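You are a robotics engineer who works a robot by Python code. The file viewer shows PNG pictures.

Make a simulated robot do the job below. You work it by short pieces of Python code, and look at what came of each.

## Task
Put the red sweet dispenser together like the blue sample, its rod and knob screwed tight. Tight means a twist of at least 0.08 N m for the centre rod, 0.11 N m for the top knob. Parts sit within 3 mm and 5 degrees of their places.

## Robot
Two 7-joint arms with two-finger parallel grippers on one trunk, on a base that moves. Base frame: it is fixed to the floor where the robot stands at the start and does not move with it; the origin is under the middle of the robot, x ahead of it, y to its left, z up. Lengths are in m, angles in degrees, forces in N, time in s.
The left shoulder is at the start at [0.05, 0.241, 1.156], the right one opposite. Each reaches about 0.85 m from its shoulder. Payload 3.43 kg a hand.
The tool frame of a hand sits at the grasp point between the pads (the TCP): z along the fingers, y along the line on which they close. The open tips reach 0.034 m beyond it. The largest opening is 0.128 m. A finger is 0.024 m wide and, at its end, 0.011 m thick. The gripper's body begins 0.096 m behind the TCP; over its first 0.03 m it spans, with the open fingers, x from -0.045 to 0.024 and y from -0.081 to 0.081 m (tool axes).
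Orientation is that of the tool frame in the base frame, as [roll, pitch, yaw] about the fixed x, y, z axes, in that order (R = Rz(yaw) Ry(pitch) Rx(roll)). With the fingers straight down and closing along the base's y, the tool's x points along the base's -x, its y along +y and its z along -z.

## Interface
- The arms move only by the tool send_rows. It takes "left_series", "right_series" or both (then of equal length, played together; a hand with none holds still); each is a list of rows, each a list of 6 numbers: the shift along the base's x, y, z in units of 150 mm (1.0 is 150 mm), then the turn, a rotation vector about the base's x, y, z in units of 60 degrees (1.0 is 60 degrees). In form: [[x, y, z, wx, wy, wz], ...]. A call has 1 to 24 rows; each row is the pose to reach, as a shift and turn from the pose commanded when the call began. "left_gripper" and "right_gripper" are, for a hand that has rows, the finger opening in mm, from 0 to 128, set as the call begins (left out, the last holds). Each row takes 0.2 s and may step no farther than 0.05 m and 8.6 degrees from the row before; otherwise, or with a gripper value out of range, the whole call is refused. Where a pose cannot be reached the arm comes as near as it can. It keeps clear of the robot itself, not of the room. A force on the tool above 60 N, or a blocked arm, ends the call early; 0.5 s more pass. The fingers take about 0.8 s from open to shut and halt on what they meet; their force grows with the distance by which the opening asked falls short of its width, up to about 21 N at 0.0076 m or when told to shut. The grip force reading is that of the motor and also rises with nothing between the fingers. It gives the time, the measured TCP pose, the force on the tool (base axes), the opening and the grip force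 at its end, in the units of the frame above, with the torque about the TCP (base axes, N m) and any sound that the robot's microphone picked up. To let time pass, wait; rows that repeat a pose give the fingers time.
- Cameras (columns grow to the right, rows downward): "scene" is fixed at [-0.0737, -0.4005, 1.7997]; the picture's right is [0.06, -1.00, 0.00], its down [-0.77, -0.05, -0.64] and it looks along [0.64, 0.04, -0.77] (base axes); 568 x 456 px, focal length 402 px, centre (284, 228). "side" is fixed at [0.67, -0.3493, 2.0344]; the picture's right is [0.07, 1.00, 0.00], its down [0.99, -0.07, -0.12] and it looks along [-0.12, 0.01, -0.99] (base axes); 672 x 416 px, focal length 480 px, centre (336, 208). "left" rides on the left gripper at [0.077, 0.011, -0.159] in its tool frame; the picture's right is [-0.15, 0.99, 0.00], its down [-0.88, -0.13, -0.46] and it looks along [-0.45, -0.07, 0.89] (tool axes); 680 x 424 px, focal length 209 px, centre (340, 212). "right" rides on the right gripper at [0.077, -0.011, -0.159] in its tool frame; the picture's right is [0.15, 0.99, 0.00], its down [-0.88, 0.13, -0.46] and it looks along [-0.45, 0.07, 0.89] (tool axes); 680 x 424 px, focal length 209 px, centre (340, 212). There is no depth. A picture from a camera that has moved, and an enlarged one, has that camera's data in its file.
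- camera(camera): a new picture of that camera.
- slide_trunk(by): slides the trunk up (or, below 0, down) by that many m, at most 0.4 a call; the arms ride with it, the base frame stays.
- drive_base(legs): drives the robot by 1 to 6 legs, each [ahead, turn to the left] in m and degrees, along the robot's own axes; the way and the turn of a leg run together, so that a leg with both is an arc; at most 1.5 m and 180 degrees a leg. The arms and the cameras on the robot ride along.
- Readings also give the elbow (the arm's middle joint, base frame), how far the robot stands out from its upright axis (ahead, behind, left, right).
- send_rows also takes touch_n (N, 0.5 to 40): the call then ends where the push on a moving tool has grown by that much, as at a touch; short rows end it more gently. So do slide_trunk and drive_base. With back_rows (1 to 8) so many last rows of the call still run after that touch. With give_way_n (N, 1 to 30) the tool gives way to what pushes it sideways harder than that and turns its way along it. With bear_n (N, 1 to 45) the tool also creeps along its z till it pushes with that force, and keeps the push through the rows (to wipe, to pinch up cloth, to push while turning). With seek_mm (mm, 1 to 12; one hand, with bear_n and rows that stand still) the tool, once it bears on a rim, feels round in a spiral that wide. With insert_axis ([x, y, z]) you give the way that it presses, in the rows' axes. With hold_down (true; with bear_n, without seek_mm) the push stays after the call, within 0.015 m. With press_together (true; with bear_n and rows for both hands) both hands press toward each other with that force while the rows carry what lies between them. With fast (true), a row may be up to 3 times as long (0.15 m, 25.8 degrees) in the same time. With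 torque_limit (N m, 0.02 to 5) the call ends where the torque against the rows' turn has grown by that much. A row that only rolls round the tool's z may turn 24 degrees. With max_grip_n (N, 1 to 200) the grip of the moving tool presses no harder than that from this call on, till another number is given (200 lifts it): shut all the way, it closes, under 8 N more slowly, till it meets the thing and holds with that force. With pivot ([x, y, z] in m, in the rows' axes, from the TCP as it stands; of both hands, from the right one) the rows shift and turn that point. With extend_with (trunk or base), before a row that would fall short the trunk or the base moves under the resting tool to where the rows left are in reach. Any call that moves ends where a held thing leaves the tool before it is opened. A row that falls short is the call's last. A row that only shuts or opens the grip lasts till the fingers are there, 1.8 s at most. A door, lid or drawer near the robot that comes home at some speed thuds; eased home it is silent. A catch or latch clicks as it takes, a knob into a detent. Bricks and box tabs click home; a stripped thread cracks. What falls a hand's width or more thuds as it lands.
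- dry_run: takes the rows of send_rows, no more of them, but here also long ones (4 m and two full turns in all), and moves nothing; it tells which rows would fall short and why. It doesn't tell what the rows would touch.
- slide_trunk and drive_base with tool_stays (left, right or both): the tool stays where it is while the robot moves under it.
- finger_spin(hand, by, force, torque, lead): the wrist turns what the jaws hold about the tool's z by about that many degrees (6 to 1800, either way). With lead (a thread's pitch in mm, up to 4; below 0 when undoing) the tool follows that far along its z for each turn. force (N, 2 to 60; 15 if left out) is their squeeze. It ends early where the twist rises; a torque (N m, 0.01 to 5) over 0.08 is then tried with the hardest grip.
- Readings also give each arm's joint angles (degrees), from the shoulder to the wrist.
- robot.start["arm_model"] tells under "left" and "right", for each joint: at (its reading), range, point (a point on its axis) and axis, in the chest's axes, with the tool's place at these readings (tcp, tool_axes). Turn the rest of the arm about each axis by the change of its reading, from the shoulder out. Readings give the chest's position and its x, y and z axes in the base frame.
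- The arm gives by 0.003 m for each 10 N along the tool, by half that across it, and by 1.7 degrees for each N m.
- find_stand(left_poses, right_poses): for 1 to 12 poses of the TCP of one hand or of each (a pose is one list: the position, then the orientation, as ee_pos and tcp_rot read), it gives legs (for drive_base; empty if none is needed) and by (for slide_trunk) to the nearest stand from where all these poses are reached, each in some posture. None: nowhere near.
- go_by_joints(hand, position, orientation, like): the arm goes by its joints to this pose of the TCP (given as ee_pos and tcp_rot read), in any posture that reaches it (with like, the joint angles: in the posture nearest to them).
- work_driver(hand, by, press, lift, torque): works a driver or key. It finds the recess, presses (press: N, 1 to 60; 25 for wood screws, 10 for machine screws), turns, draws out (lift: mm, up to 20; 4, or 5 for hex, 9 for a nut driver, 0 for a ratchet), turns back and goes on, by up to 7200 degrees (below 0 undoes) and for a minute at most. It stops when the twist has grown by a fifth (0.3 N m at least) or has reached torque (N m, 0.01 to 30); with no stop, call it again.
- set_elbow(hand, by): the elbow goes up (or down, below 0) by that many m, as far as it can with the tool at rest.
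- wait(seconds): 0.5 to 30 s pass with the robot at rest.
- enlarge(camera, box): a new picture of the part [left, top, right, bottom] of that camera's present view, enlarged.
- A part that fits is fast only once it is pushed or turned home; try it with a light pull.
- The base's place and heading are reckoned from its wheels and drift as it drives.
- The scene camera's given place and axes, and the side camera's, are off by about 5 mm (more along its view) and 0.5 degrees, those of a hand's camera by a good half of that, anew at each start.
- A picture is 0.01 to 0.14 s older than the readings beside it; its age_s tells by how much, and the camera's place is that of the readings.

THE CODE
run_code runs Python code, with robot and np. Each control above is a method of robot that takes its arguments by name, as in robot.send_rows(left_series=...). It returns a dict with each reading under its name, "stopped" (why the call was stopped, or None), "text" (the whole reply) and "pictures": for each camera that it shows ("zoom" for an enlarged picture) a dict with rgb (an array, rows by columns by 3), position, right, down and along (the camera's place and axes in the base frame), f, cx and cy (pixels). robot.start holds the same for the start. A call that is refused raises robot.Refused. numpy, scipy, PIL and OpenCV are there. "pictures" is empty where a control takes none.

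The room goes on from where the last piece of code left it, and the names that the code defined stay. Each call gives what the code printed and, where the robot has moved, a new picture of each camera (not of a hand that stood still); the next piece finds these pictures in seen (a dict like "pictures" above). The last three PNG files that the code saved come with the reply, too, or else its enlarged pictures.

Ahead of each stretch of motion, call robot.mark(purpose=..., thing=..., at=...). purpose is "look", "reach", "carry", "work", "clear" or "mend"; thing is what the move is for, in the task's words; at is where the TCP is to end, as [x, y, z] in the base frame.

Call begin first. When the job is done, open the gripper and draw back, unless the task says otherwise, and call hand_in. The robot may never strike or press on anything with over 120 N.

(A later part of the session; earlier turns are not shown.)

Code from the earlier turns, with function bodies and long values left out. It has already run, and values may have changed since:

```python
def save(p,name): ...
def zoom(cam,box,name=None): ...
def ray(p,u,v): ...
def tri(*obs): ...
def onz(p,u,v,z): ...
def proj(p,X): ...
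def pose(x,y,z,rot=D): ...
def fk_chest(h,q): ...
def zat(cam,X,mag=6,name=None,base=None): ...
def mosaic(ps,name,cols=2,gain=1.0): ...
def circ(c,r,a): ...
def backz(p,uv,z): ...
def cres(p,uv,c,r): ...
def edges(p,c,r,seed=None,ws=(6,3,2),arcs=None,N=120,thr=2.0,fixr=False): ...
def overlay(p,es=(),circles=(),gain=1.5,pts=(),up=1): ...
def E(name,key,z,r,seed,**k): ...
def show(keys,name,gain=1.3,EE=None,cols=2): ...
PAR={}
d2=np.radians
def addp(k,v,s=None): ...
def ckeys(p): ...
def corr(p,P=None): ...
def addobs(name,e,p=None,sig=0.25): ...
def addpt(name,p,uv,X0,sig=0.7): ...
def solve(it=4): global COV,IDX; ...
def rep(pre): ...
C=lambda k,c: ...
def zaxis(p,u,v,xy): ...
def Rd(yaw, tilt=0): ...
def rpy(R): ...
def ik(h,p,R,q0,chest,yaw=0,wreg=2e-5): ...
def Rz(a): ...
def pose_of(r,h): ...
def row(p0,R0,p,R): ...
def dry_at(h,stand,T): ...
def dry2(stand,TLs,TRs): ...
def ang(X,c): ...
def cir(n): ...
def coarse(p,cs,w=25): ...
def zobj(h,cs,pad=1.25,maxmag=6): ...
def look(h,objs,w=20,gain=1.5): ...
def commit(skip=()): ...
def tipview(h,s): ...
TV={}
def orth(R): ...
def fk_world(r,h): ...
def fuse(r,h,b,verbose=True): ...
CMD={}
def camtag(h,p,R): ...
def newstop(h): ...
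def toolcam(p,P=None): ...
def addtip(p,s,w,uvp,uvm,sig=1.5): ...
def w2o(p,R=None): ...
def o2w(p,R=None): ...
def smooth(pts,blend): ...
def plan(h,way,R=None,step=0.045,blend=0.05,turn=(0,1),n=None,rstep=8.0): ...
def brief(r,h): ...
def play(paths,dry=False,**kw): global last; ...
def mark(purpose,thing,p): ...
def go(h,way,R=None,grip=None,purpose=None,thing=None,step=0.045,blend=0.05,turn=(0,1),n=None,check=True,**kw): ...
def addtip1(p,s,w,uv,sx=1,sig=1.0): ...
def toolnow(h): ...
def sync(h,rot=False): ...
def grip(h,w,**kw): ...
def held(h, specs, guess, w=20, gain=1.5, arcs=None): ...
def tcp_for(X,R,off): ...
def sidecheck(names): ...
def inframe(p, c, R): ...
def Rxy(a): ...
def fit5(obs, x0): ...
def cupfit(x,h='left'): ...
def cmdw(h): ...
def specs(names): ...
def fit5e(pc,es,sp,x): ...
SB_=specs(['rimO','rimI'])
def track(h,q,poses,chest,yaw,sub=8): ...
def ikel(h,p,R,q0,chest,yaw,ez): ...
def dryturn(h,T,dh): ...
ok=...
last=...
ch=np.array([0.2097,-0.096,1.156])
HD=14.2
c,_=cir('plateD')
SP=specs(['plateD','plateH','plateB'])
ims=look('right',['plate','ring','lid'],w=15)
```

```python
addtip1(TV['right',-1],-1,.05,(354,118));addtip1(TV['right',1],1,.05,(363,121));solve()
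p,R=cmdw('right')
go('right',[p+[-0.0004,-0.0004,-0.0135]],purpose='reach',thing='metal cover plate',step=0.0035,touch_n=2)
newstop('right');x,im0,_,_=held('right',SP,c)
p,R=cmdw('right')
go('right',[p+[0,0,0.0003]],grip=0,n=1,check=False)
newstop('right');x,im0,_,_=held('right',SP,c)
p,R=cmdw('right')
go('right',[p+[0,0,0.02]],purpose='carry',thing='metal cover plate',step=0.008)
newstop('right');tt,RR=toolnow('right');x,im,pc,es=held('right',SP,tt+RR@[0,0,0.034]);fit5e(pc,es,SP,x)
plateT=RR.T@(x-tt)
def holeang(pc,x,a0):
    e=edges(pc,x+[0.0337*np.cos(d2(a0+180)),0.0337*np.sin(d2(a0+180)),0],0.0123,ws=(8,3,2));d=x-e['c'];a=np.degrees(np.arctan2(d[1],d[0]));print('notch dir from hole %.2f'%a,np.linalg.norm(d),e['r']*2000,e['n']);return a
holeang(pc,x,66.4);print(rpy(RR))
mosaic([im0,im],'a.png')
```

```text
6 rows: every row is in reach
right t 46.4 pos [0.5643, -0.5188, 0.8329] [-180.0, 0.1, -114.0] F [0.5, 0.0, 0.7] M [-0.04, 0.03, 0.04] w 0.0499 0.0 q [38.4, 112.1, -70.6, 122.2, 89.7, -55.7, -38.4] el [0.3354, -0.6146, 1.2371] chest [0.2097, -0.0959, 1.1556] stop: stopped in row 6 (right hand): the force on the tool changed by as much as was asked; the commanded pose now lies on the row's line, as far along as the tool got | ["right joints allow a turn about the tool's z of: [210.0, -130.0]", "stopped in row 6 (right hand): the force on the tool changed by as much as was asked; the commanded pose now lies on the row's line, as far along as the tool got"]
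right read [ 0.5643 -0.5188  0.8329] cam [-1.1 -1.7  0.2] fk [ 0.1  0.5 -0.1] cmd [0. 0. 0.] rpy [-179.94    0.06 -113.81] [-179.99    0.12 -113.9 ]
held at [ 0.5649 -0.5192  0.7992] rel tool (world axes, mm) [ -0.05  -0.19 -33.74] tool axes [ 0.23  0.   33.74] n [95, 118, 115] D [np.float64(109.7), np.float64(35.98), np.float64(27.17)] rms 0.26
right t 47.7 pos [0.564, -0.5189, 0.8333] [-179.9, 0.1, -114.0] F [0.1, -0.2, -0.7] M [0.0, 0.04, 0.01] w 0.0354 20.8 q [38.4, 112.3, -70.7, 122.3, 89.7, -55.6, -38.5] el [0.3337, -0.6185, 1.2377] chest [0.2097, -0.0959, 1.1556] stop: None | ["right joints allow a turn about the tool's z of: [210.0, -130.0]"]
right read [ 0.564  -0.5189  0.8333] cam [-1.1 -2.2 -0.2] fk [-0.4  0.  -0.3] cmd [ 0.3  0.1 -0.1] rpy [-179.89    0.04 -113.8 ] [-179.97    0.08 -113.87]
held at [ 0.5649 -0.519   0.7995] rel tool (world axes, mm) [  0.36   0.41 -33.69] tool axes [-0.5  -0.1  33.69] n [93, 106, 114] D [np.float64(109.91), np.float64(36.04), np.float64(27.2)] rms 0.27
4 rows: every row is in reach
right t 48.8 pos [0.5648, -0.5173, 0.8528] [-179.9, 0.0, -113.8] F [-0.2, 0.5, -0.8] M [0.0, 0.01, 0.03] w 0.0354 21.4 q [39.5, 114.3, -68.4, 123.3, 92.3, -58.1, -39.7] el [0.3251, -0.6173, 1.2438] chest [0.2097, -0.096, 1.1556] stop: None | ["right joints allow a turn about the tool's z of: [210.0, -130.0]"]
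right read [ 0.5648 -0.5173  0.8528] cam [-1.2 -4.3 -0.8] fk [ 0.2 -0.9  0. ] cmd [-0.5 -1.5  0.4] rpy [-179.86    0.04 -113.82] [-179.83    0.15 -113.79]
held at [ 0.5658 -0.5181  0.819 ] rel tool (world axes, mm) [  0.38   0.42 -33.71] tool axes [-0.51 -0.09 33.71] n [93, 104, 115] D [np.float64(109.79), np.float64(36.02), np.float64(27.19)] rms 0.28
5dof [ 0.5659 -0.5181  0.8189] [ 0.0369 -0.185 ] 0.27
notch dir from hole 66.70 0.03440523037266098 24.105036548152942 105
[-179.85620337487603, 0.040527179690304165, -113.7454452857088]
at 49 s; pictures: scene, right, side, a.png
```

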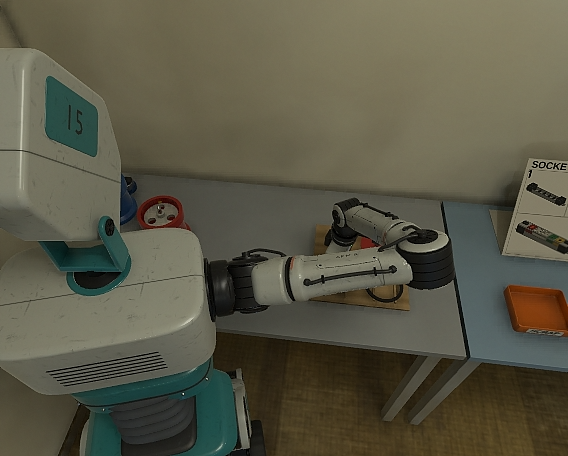

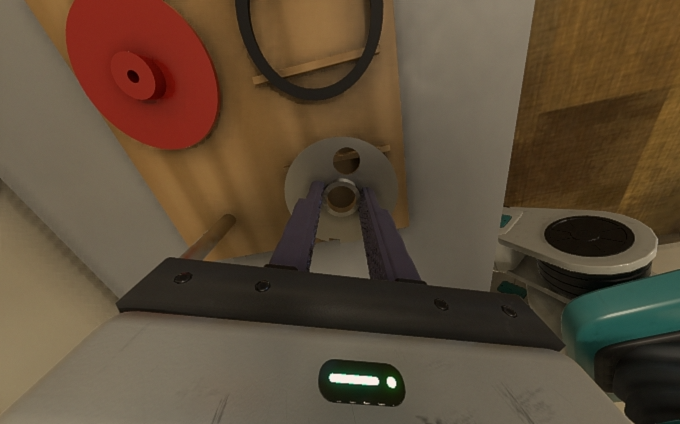

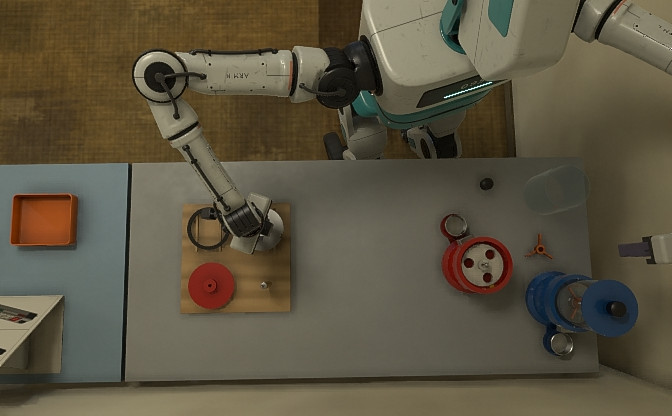

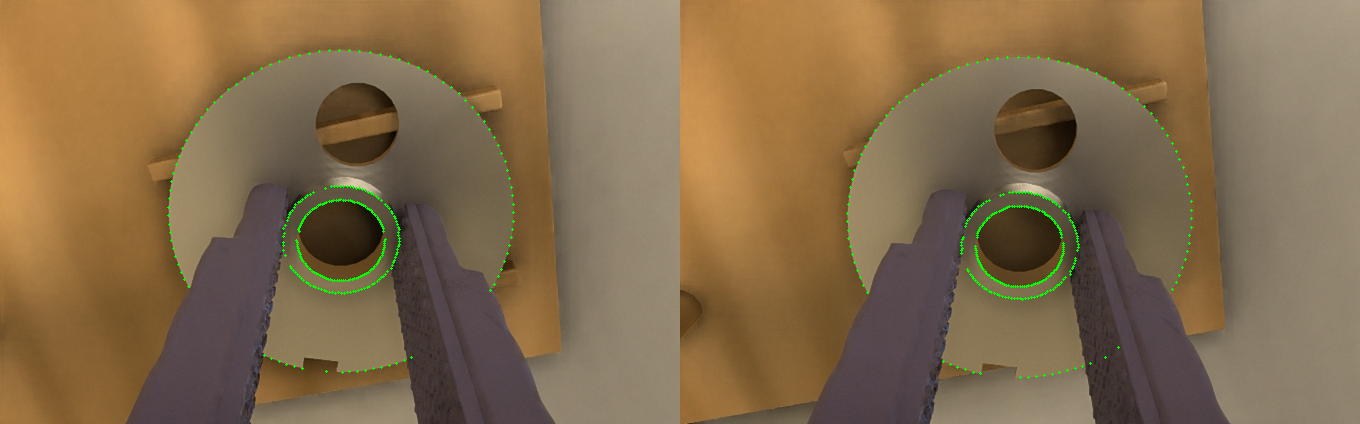

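```python
Bc,_=cir('rimO');Rp=Rd(16.9)
pT=tcp_for(Bc+[0,0,0.016],Rp,plateT)
go('right',[[0.575,-0.42,0.88],[0.655,-0.14,1.003],[pT[0],pT[1],1.003],pT],Rp,purpose='carry',thing='metal cover plate',step=0.037,blend=0.07,turn=(0.05,0.85))
newstop('right');tt,RR=toolnow('right');x,im,pc,es=held('right',SP,tt+RR@plateT);fit5e(pc,es,SP,x);holeang(pc,x,17.3)
xb,im2,pc2,es2=held('right',SB_,Bc,w=12);print('plate-base',(x-xb)*1e3,Bc)
look('right',['base','stir'],w=12);commit()
newstop('left');xl,im3,pc3,_=held('left',SP[:1],x,w=12);xbl,im4,_,_=held('left',SB_,Bc,w=12);print('left: plate-base',(xl-xbl)*1e3)
mosaic([im,im2,im3,im4],'a.png')
```

```text
22 rows: every row is in reach
right t 53.7 pos [0.6949, 0.0072, 0.9583] [-180.0, -0.1, -163.3] F [-0.1, -0.6, -0.8] M [0.04, -0.01, 0.0] w 0.0354 20.8 q [91.0, 11.4, -84.1, 77.4, 89.7, -96.3, 63.6] el [0.6261, -0.2829, 1.1626] chest [0.2098, -0.0959, 1.1555] stop: None | ["right joints allow a turn about the tool's z of: [110.0, -230.0]"]
right read [0.6949 0.0072 0.9583] cam [-0.9  0.1  1. ] fk [0.9 0.7 0.8] cmd [ 1.4  0.2 -0.2] rpy [-179.94   -0.2  -163.24] [-179.91   -0.14 -163.33]
held at [0.6956 0.0075 0.9251] rel tool (world axes, mm) [  0.4   -0.02 -33.65] tool axes [-0.5  -0.1  33.65] n [94, 113, 106] D [np.float64(109.63), np.float64(35.92), np.float64(27.1)] rms 0.34
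5dof [0.6955 0.0075 0.9252] [-0.0174  0.2548] 0.32
notch dir from hole 16.90 0.03400927571231885 24.751748160634726 89
held at [0.6964 0.0066 0.9078] rel tool (world axes, mm) [  1.16  -0.96 -50.94] tool axes [-1.01 -1.2  50.94] n [87, 40] D [np.float64(131.47), np.float64(111.35)] rms 0.31
plate-base [-0.7538  0.9402 17.2879] [0.6971 0.0075 0.9084]
right rimO d [-0.9 -1. ] D 131.5/131.8 87 0.28 
right rimI d [-0.6 -0.8] D 112.0/111.6 41 0.33 BAD
right stirH d [-1.  -1.2] D 23.0/23.1 120 0.17 
right stirB d [-1.1 -1.1] D 13.5/13.4 120 0.14 
high [('globeT', 'l0', 3.12), ('globeB', 'l0', 3.32), ('knobT', 'l18', 0.53)]
left read [0.686  0.242  1.1299] cam [-0.8  0.8 -1. ] fk [-1.   0.4 -0.9] cmd [-0.8 -0.5 -0.3] rpy [-179.84   -0.1  -177.96] [-179.89    0.02 -177.95]
held at [0.6971 0.0087 0.9258] rel tool (world axes, mm) [  11.41 -233.93 -203.64] tool axes [  -3.2  -233.61  204.29] n [100] D [np.float64(109.87)] rms 0.29
held at [0.6979 0.0073 0.9081] rel tool (world axes, mm) [  12.21 -235.33 -221.34] tool axes [  -3.98 -235.    222.  ] n [87, 54] D [np.float64(131.69), np.float64(111.47)] rms 0.32
left: plate-base [-0.8059  1.4091 17.7014]
at 54 s; pictures: scene, right, side, a.png
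```

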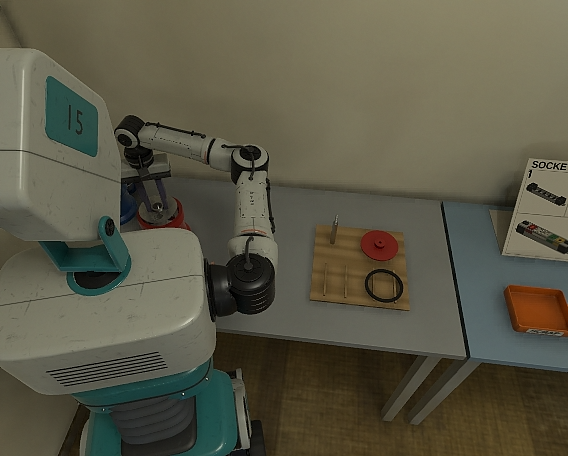

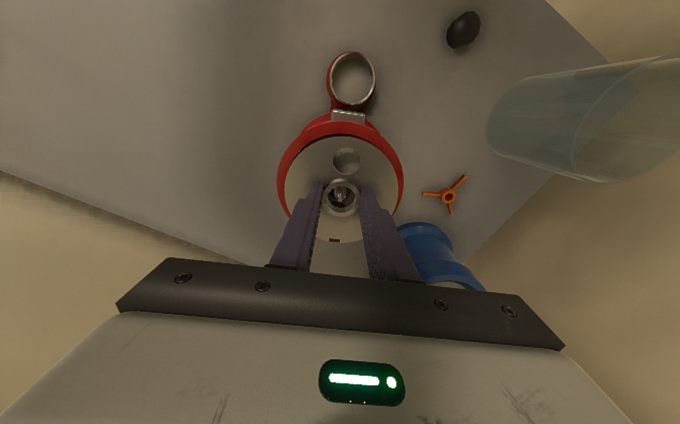

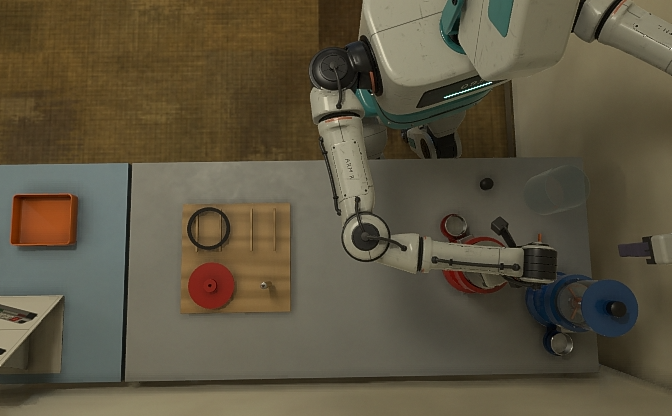

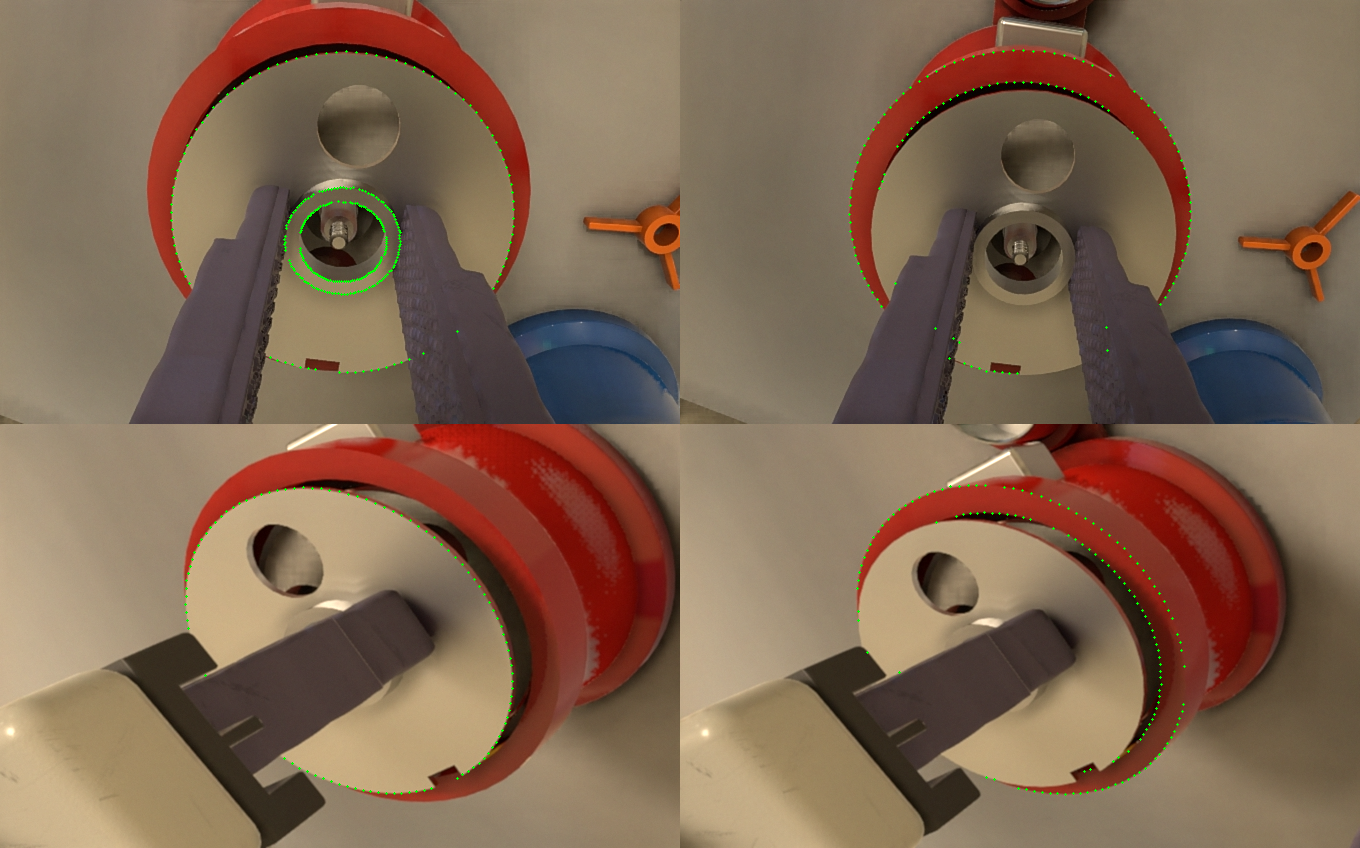

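```python
def platecheck():
    newstop('right');tt,RR=toolnow('right');x,im,pc,es=held('right',SP,tt+RR@plateT,w=6);holeang(pc,x,17.3)
    xb,im2,pc2,es2=held('right',SB_[:1],Bc,w=6);print('>>> plate-base',(x-xb)*1e3)
    newstop('left');xbl,im4,_,_=held('left',SB_[:1],Bc,w=6);xl,im3,pc3,_=held('left',SP[:1],xbl+x-xb,w=2);print('>>> left: plate-base',(xl-xbl)*1e3)
    mosaic([im,im2,im3,im4],'a.png');return x-xb
p,R=cmdw('right')
go('right',[p+[0.0008,-0.00105,-0.0115]],Rz(0.3)@R,purpose='carry',thing='metal cover plate',step=0.005)
d=platecheck()
```

```text
4 rows: every row is in reach
right t 55.0 pos [0.6968, 0.006, 0.9477] [-180.0, -0.1, -162.8] F [0.4, -0.2, 0.1] M [0.0, -0.02, 0.01] w 0.0354 21.0 q [89.8, 11.7, -84.6, 77.7, 88.8, -95.3, 62.9] el [0.6256, -0.2851, 1.1572] chest [0.2098, -0.0959, 1.1555] stop: None | ["right joints allow a turn about the tool's z of: [110.0, -230.0]"]
right read [0.6968 0.006  0.9477] cam [-0.1 -0.  -0.3] fk [-0.4  0.9 -0.7] cmd [ 0.3  0.3 -1.1] rpy [-179.99   -0.11 -162.71] [-179.97   -0.19 -162.73]
held at [0.6975 0.0066 0.9139] rel tool (world axes, mm) [  0.43   0.04 -33.54] tool axes [-0.49 -0.08 33.54] n [94, 110, 111] D [np.float64(109.73), np.float64(35.95), np.float64(27.15)] rms 0.3
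notch dir from hole 17.44 0.03395815620872627 24.682840822826137 88
held at [0.697  0.007  0.9085] rel tool (world axes, mm) [ -0.09   0.44 -38.9 ] tool axes [-0.12  0.45 38.9 ] n [95] D [np.float64(131.93)] rms 0.24
>>> plate-base [ 0.5183 -0.3918  5.3636]
left read [0.686  0.242  1.1299] cam [-0.8  0.7 -1. ] fk [-1.   0.4 -0.9] cmd [-0.8 -0.5 -0.3] rpy [-179.84   -0.1  -177.96] [-179.89    0.01 -177.96]
held at [0.6978 0.0073 0.9082] rel tool (world axes, mm) [  12.11 -235.28 -221.27] tool axes [  -3.87 -234.95  221.92] n [103] D [np.float64(131.73)] rms 0.26
held at [0.6983 0.0075 0.9141] rel tool (world axes, mm) [  12.56 -235.09 -215.29] tool axes [  -4.31 -234.8   215.93] n [97] D [np.float64(109.84)] rms 0.23
>>> left: plate-base [0.451  0.1861 5.984 ]
at 55 s; pictures: scene, right, side, a.png
```

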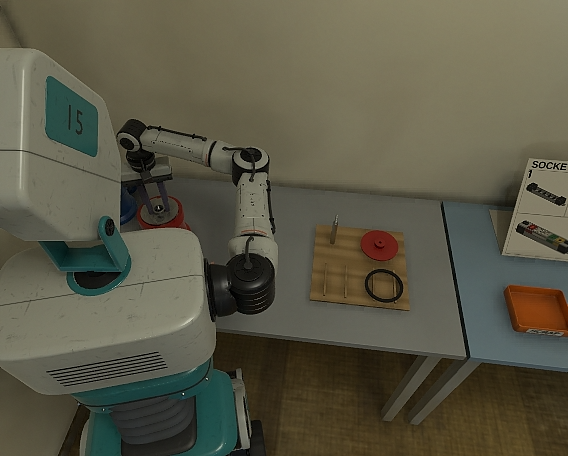

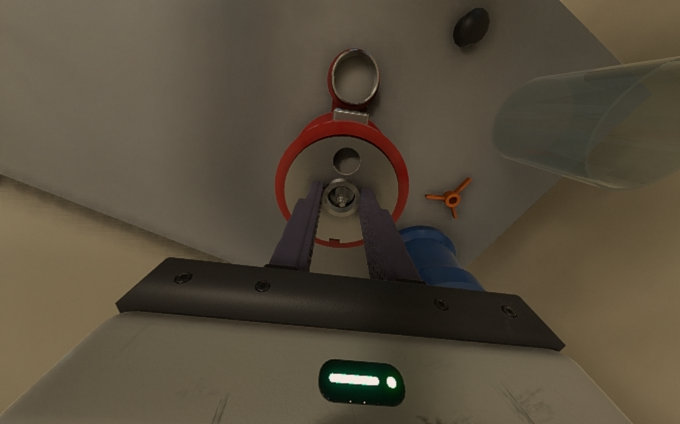

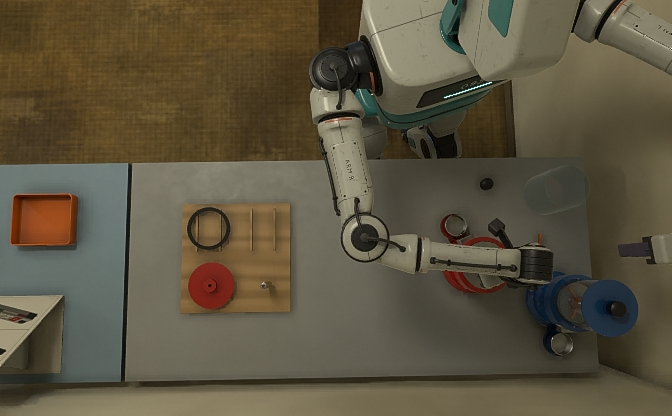

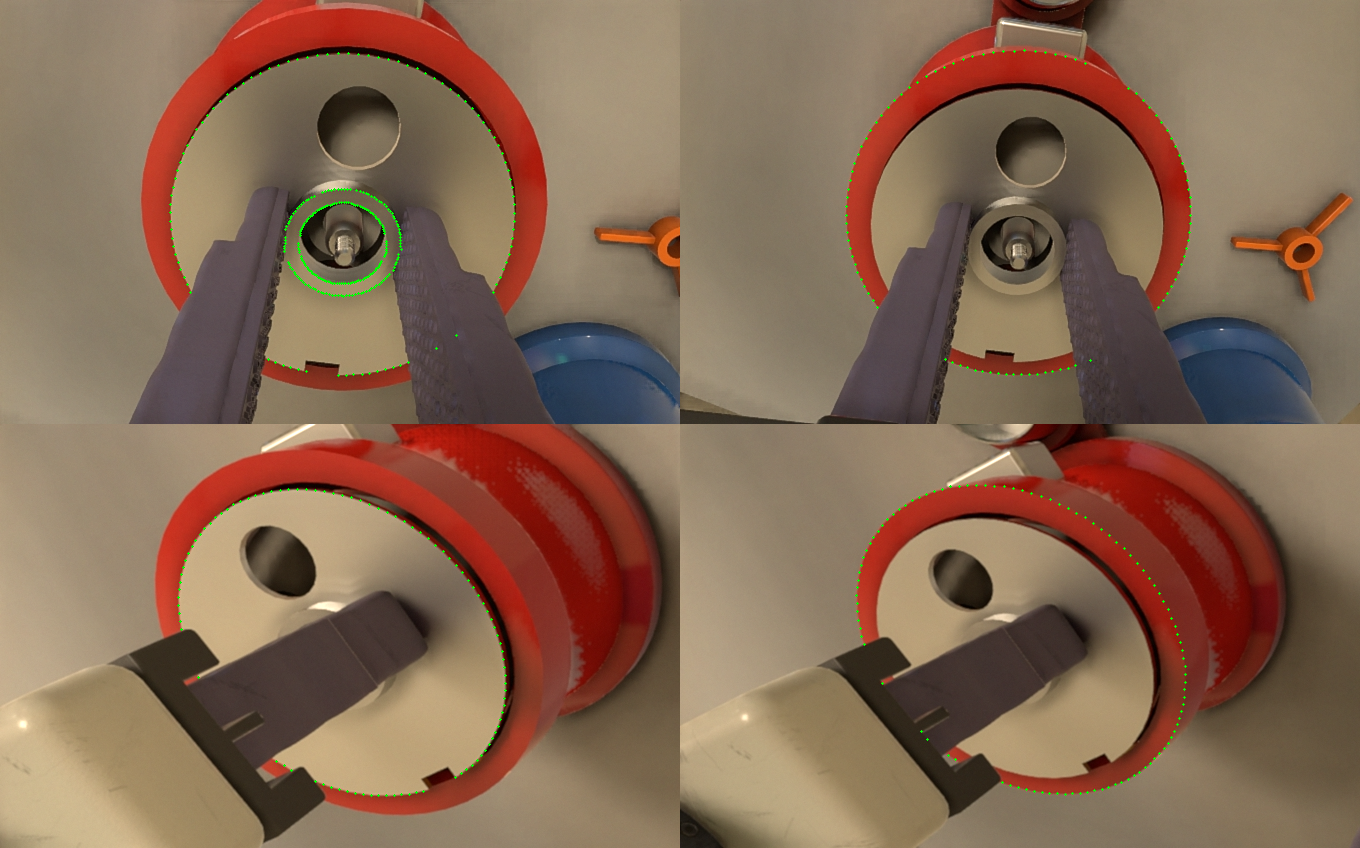

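```python
p,R=cmdw('right')
go('right',[p+[-0.0003,0.0002,-0.002],p+[-0.0003,0.0002,-0.021]],purpose='carry',thing='metal cover plate',step=0.0035,touch_n=2.5,blend=0.001)
d=platecheck()
```

```text
9 rows: every row is in reach
right t 57.3 pos [0.6955, 0.0061, 0.9285] [-180.0, -0.1, -162.8] F [0.1, -0.3, 0.3] M [0.01, -0.03, -0.03] w 0.0354 21.0 q [88.9, 11.8, -86.6, 78.0, 88.3, -92.9, 63.1] el [0.6279, -0.2865, 1.1493] chest [0.2097, -0.0952, 1.1556] stop: stopped in row 9 (right hand): the force on the tool changed by as much as was asked; the commanded pose now lies on the row's line, as far along as the tool got | ["right joints allow a turn about the tool's z of: [110.0, -230.0]", "stopped in row 9 (right hand): the force on the tool changed by as much as was asked; the commanded pose now lies on the row's line, as far along as the tool got"]
right read [0.6955 0.0061 0.9285] cam [0.4 0.4 0.9] fk [0.6 2.4 1. ] cmd [0. 0. 0.] rpy [-179.97   -0.13 -162.66] [-179.99   -0.03 -162.74]
held at [0.6967 0.0073 0.8952] rel tool (world axes, mm) [  0.52   0.06 -33.76] tool axes [-0.59 -0.08 33.76] n [71, 106, 99] D [np.float64(109.6), np.float64(35.93), np.float64(27.17)] rms 0.32
notch dir from hole 16.46 0.03330755004392408 23.21851144814567 86
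held at [0.6969 0.007  0.9082] rel tool (world axes, mm) [  0.75  -0.21 -20.78] tool axes [-0.7  -0.41 20.78] n [95] D [np.float64(131.67)] rms 0.17
>>> plate-base [ -0.2313   0.268  -12.986 ]
left read [0.6859 0.242  1.1299] cam [-0.9  0.7 -0.9] fk [-0.8  1.5  0.2] cmd [-0.7 -0.5 -0.3] rpy [-179.84   -0.1  -177.97] [-179.88    0.13 -177.96]
held at [0.6979 0.0077 0.9085] rel tool (world axes, mm) [  12.29 -235.22 -221.25] tool axes [  -4.05 -234.91  221.89] n [96] D [np.float64(131.87)] rms 0.2
held at [0.6977 0.0079 0.8957] rel tool (world axes, mm) [  12.07 -234.98 -234.1 ] tool axes [  -3.85 -234.62  234.74] n [41] D [np.float64(109.66)] rms 0.27
>>> left: plate-base [ -0.2223   0.2399 -12.844 ]
at 57 s; pictures: scene, right, side, a.png
```

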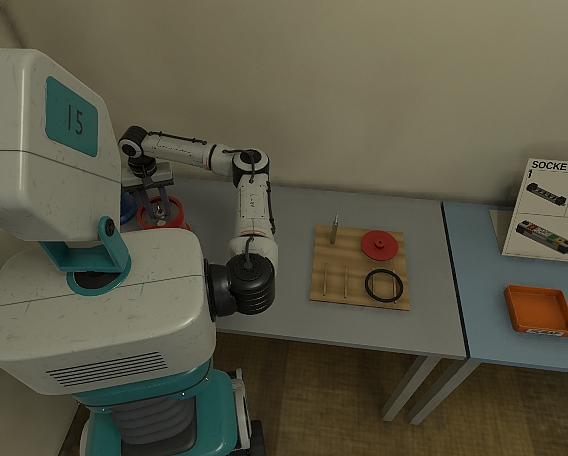

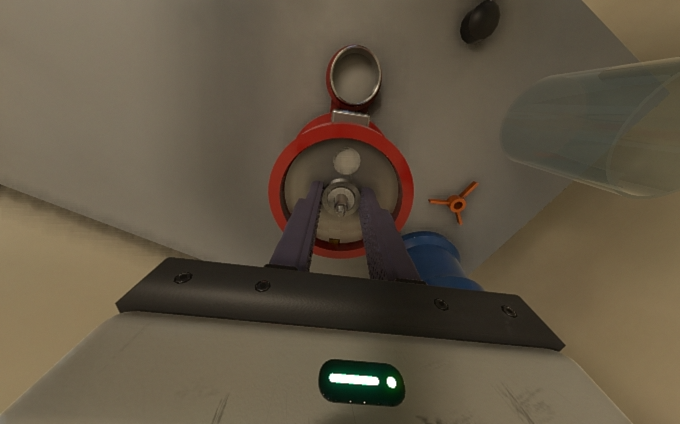

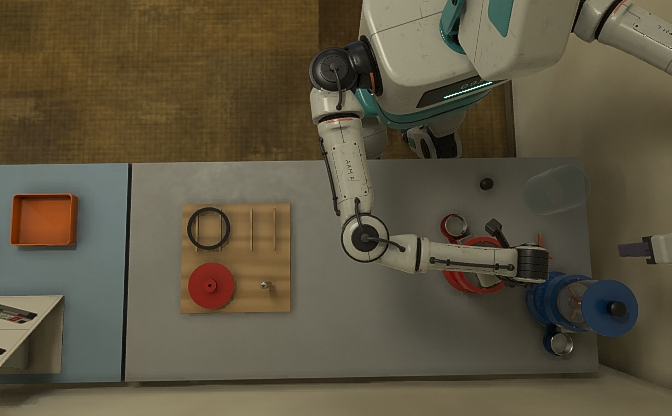

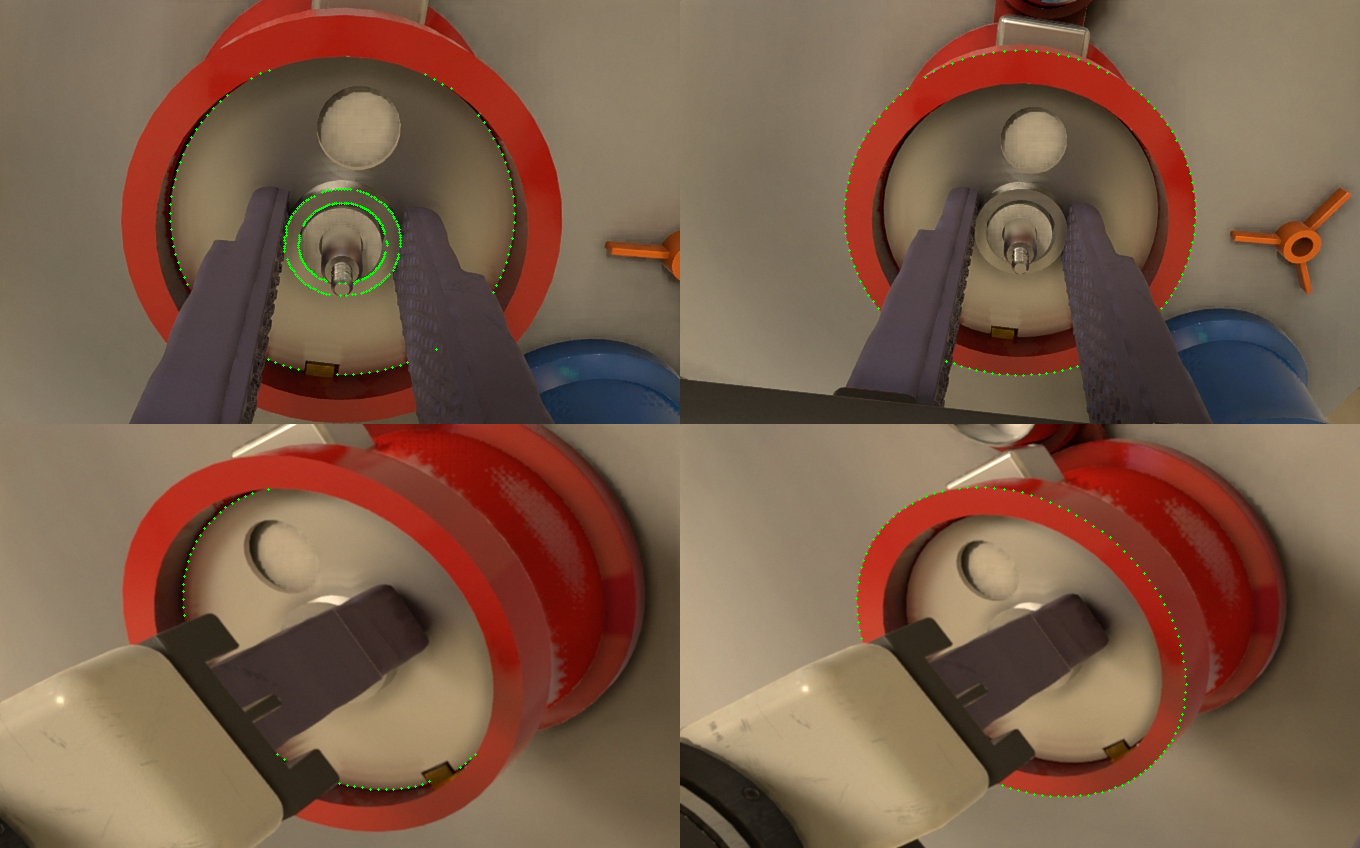

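```python
sync('right');p,R=cmdw('right');mark('clear','metal cover plate',p);grip('right',48)
c,_=cir('ringO');SR=specs(['ringO','ringI'])
P=plan('right',[p+[0,0,0.075],[0.60,-0.40,1.0],[c[0],c[1],0.93],c+[0,0,0.034+0.008]],Rd(5),blend=0.06,step=0.048)
print(len(P));assert play({'right':P[:24]},dry=True)
k=next(i for i,(q,_) in enumerate(P) if q[2]>0.975)+1
mark('clear','metal cover plate',o2w(P[k-1][0]));play({'right':P[:k]})
mark('reach','black gasket ring',o2w(P[-1][0]));play({'right':P[k:]},right_gripper=122)
newstop('right');x,im,pc,es=held('right',SR,c);ims=look('right',['ring'],w=15);commit()
newstop('left');pz=zobj('left',[cir('rimO')])
mosaic([im,overlay(pz)],'a.png')
```

```text
right t 58.0 pos [0.6942, 0.0067, 0.9292] [-180.0, -0.1, -162.8] F [0.0, -0.7, -0.1] M [-0.01, 0.0, -0.03] w 0.0481 0.2 q [88.9, 11.9, -86.6, 78.3, 88.3, -92.9, 63.3] el [0.6279, -0.2865, 1.1493] chest [0.2097, -0.0952, 1.1556] stop: None | ['left_mean force: [0.15, -0.06, 0.13]', 'right_mean force: [-0.19, -0.03, 0.3]', "right joints allow a turn about the tool's z of: [110.0, -230.0]"]
23
23 rows: every row is in reach
right t 59.3 pos [0.6918, -0.0041, 0.9912] [-180.0, 0.0, -163.8] F [-0.2, 0.1, -0.4] M [0.0, -0.02, -0.01] w 0.0481 0.0 q [93.9, 13.4, -82.2, 79.8, 92.2, -99.2, 64.7] el [0.626, -0.2921, 1.1815] chest [0.2098, -0.0952, 1.1556] stop: None | ["right joints allow a turn about the tool's z of: [110.0, -230.0]"]
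right t 63.5 pos [0.551, -0.6564, 0.8437] [179.9, 0.0, -175.0] F [-0.1, -0.1, 0.8] M [0.02, -0.01, -0.05] w 0.122 0.2 q [89.0, 118.1, -103.5, 100.9, 87.8, -75.9, -7.6] el [0.2635, -0.6225, 1.1538] chest [0.2103, -0.0966, 1.1559] stop: None | ["right joints allow a turn about the tool's z of: [180.0, -160.0]"]
right read [ 0.551  -0.6564  0.8437] cam [-1.1 -2.   0.4] fk [ 0.5 -0.7 -0.6] cmd [-0.8  0.2 -0.2] rpy [ 179.93   -0.05 -175.17] [ 179.88   -0.1  -175.17]
held at [ 0.5513 -0.657   0.8015] rel tool (world axes, mm) [ -0.77  -0.16 -42.12] tool axes [ 0.75 -0.14 42.12] n [105, 102] D [np.float64(109.49), np.float64(91.74)] rms 0.3
right ringO d [-0.1 -1. ] D 109.5/109.5 106 0.33 
right ringI d [ 0. -1.] D 91.7/91.7 104 0.29 
high [('globeT', 'l0', 3.13), ('globeB', 'l0', 3.32), ('knobT', 'l18', 0.54)]
left read [0.686  0.242  1.1299] cam [-0.8  0.7 -1. ] fk [-0.3 -0.8 -0.6] cmd [-0.8 -0.5 -0.3] rpy [-179.86   -0.09 -177.97] [-179.89    0.09 -178.05]
at 63 s; pictures: scene, right, side, a.png
```

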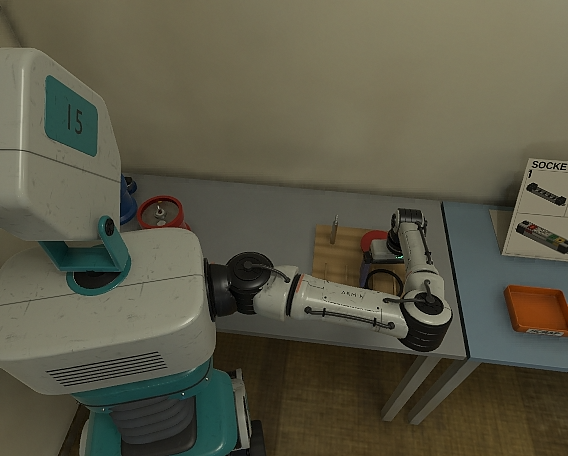

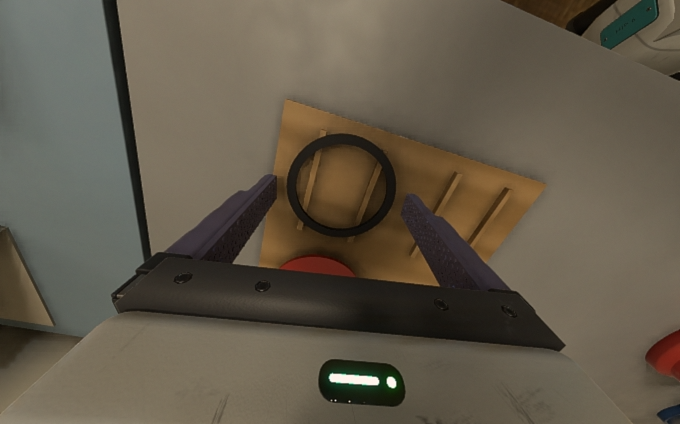

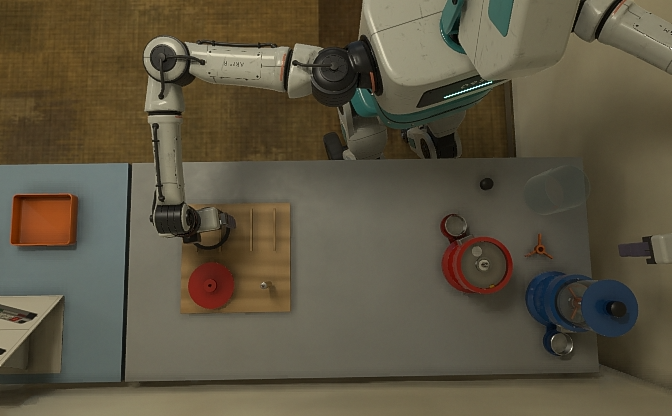

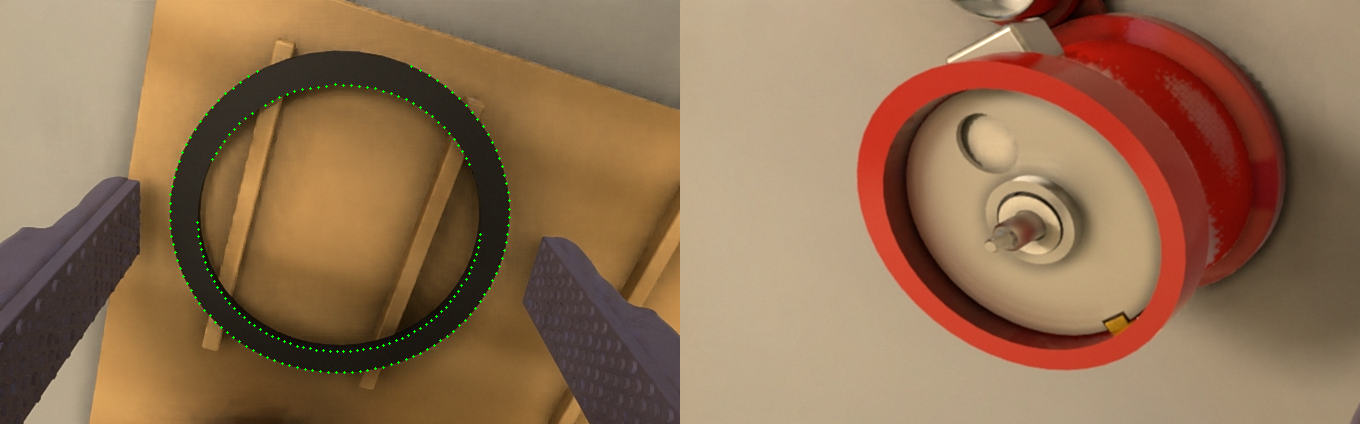

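```python
p,R=cmdw('right')
go('right',[p+[-0.0007,-0.0001,-0.0115]],purpose='reach',thing='black gasket ring',step=0.005)
newstop('right');x,im0,_,_=held('right',SR,c);tt,RR=toolnow('right');zz=(RR.T@(x-tt))[2];print(zz)
if 0.0296<zz<0.0309:
    grip('right',0)
    newstop('right');x,im0,_,_=held('right',SR,c)
    p,R=cmdw('right')
    go('right',[p+[0,0,0.012]],purpose='carry',thing='black gasket ring',step=0.005)
    newstop('right');tt,RR=toolnow('right');x,im,pc,es=held('right',SR,tt+RR@[0,0,0.0304]);fit5e(pc,es,SR,x);ringT=RR.T@(x-tt)
    mosaic([im0,im],'a.png')
```

```text
4 rows: every row is in reach
right t 64.7 pos [0.5501, -0.6552, 0.8323] [179.9, 0.0, -175.0] F [-0.1, 1.0, -0.6] M [0.0, 0.02, 0.0] w 0.122 0.0 q [88.7, 117.8, -105.5, 100.6, 87.6, -73.5, -7.6] el [0.2609, -0.6213, 1.1525] chest [0.2102, -0.0966, 1.1559] stop: None | ["right joints allow a turn about the tool's z of: [180.0, -160.0]"]
right read [ 0.5501 -0.6552  0.8323] cam [-0.4 -1.8 -0.6] fk [ 0.2 -1.7 -0.7] cmd [-0.6 -1.1 -0.3] rpy [ 179.93   -0.   -175.07] [ 179.88    0.04 -175.12]
held at [ 0.552  -0.6561  0.8013] rel tool (world axes, mm) [  0.72  -0.36 -30.64] tool axes [-0.68 -0.45 30.63] n [101, 109] D [np.float64(109.41), np.float64(91.69)] rms 0.28
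0.030634785925625952
right t 65.7 pos [0.5501, -0.6553, 0.832] [179.9, 0.0, -175.0] F [0.3, 0.1, 0.1] M [0.0, 0.0, -0.02] w 0.108 20.5 q [88.7, 117.8, -105.5, 100.6, 87.6, -73.5, -7.6] el [0.2609, -0.6213, 1.1525] chest [0.2102, -0.0966, 1.1559] stop: None | ['left_mean force: [0.04, 0.09, 0.3]', 'right_mean force: [-0.18, -0.17, -0.01]', "right joints allow a turn about the tool's z of: [180.0, -160.0]"]
right read [ 0.5501 -0.6553  0.832 ] cam [-0.5 -1.8 -0.5] fk [ 0.2 -1.6 -0.4] cmd [-0.6 -1.  -0. ] rpy [ 179.92   -0.01 -175.08] [ 179.88    0.04 -175.13]
held at [ 0.5519 -0.6556  0.8018] rel tool (world axes, mm) [  0.67   0.18 -29.95] tool axes [-0.69  0.07 29.95] n [92, 105] D [np.float64(109.68), np.float64(91.94)] rms 0.33
4 rows: every row is in reach
right t 66.9 pos [0.5491, -0.6559, 0.8433] [179.9, 0.0, -175.0] F [0.1, 0.9, 0.3] M [0.0, 0.01, 0.0] w 0.108 21.1 q [88.4, 118.3, -103.0, 101.1, 88.1, -75.7, -7.7] el [0.261, -0.6214, 1.1566] chest [0.2102, -0.0967, 1.1559] stop: None | ["right joints allow a turn about the tool's z of: [180.0, -160.0]"]
right read [ 0.5491 -0.6559  0.8433] cam [ 0.4 -3.6  0.7] fk [ 1.8 -1.2  1.1] cmd [ 0.4 -0.4  0.7] rpy [ 179.96   -0.08 -175.12] [ 179.84    0.04 -175.14]
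held at [ 0.5516 -0.6565  0.8138] rel tool (world axes, mm) [  0.64   0.14 -30.01] tool axes [-0.69  0.06 30.01] n [92, 93] D [np.float64(109.66), np.float64(91.99)] rms 0.33
5dof [ 0.5516 -0.6566  0.8136] [ 0.3848 -0.178 ] 0.28
at 67 s; pictures: scene, right, side, a.png
```

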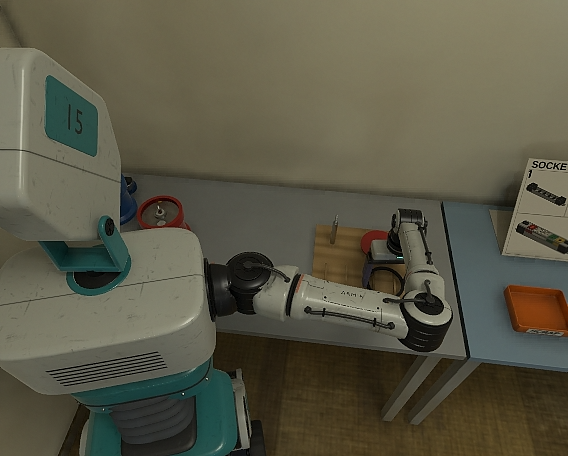

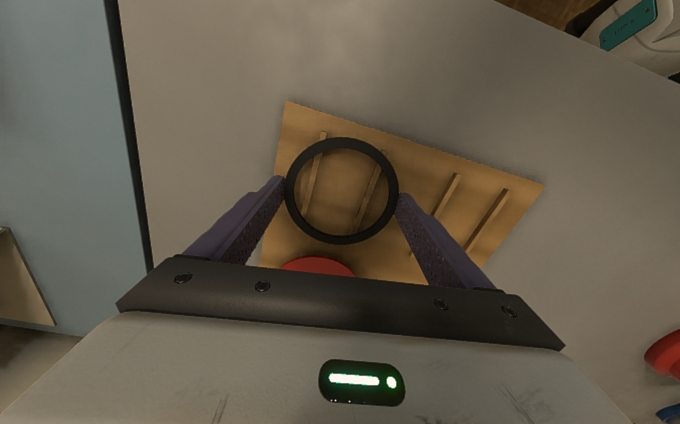

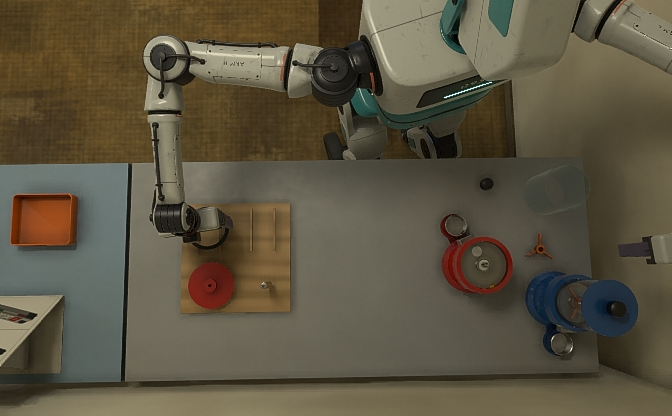

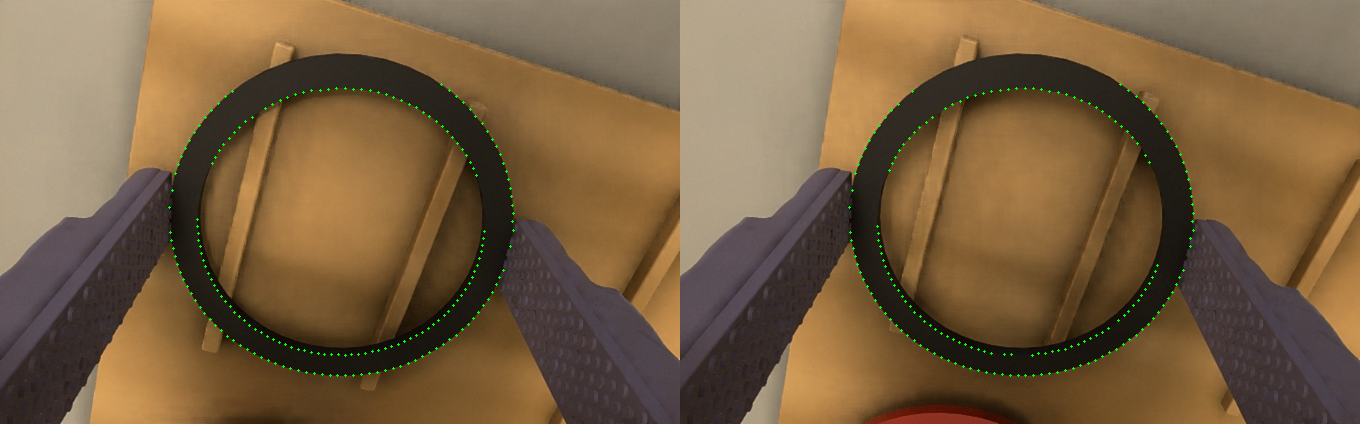

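```python
Bc,_=cir('rimO');Rr=Rd(17)
pT=tcp_for(Bc+[0,0,0.013],Rr,ringT)
go('right',[[0.555,-0.63,0.868],[0.58,-0.38,0.875],[0.655,-0.16,1.0],[pT[0],pT[1],1.0],pT],Rr,purpose='carry',thing='black gasket ring',n=24,blend=0.07,turn=(0.05,0.85))
def ringcheck():
    newstop('right');tt,RR=toolnow('right');x,im,pc,es=held('right',SR,tt+RR@ringT,w=6);fit5e(pc,es,SR,x)
    xb,im2,pc2,es2=held('right',SB_[:1],Bc,w=10);print('>>> ring-base',(x-xb)*1e3)
    newstop('left');xbl,im4,_,_=held('left',SB_[:1],Bc,w=6);xl,im3,pc3,_=held('left',SR,xbl+x-xb,w=2);print('>>> left: ring-base',(xl-xbl)*1e3)
    mosaic([im,im2,im3,im4],'a.png');return x-xb
d=ringcheck()
```

```text
24 rows: every row is in reach
right t 72.0 pos [0.6962, 0.0067, 0.9509] [-179.9, 0.1, -162.9] F [0.7, 0.1, 0.4] M [0.0, 0.02, 0.01] w 0.108 21.1 q [95.4, 12.0, -91.8, 78.2, 95.1, -90.4, 63.3] el [0.6253, -0.2855, 1.1839] chest [0.2089, -0.0971, 1.1555] stop: None | ["right joints allow a turn about the tool's z of: [110.0, -230.0]"]
right read [0.6962 0.0067 0.9509] cam [-0.4 -3.1 -1.7] fk [-1.2 -1.1  1. ] cmd [-0.2  0.1  0.4] rpy [-179.88    0.05 -163.  ] [-179.93    0.18 -162.93]
held at [0.6969 0.0064 0.921 ] rel tool (world axes, mm) [  0.64   0.14 -29.88] tool axes [-0.63  0.01 29.88] n [99, 102] D [np.float64(109.49), np.float64(91.83)] rms 0.34
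5dof [0.6969 0.0063 0.9208] [ 0.2738 -0.144 ] 0.32
held at [0.6972 0.007  0.908 ] rel tool (world axes, mm) [  0.92   0.74 -42.84] tool axes [-1.06  0.53 42.84] n [109] D [np.float64(131.61)] rms 0.25
>>> ring-base [-0.2823 -0.5983 12.9568]
left read [0.686  0.2419 1.13  ] cam [-0.8  0.8 -1. ] fk [-1.8 -1.3  0.4] cmd [-0.8 -0.4 -0.4] rpy [-179.85   -0.1  -177.97] [-179.86    0.09 -178.03]
held at [0.6977 0.0069 0.9085] rel tool (world axes, mm) [  12.13 -235.29 -221.39] tool axes [  -3.91 -234.98  222.02] n [100] D [np.float64(131.88)] rms 0.28
held at [0.6976 0.0064 0.9212] rel tool (world axes, mm) [  12.05 -235.75 -208.73] tool axes [  -3.8  -235.47  209.36] n [84, 86] D [np.float64(109.31), np.float64(91.71)] rms 0.31
>>> left: ring-base [-0.0805 -0.4599 12.6572]
at 72 s; pictures: scene, right, side, a.png
```

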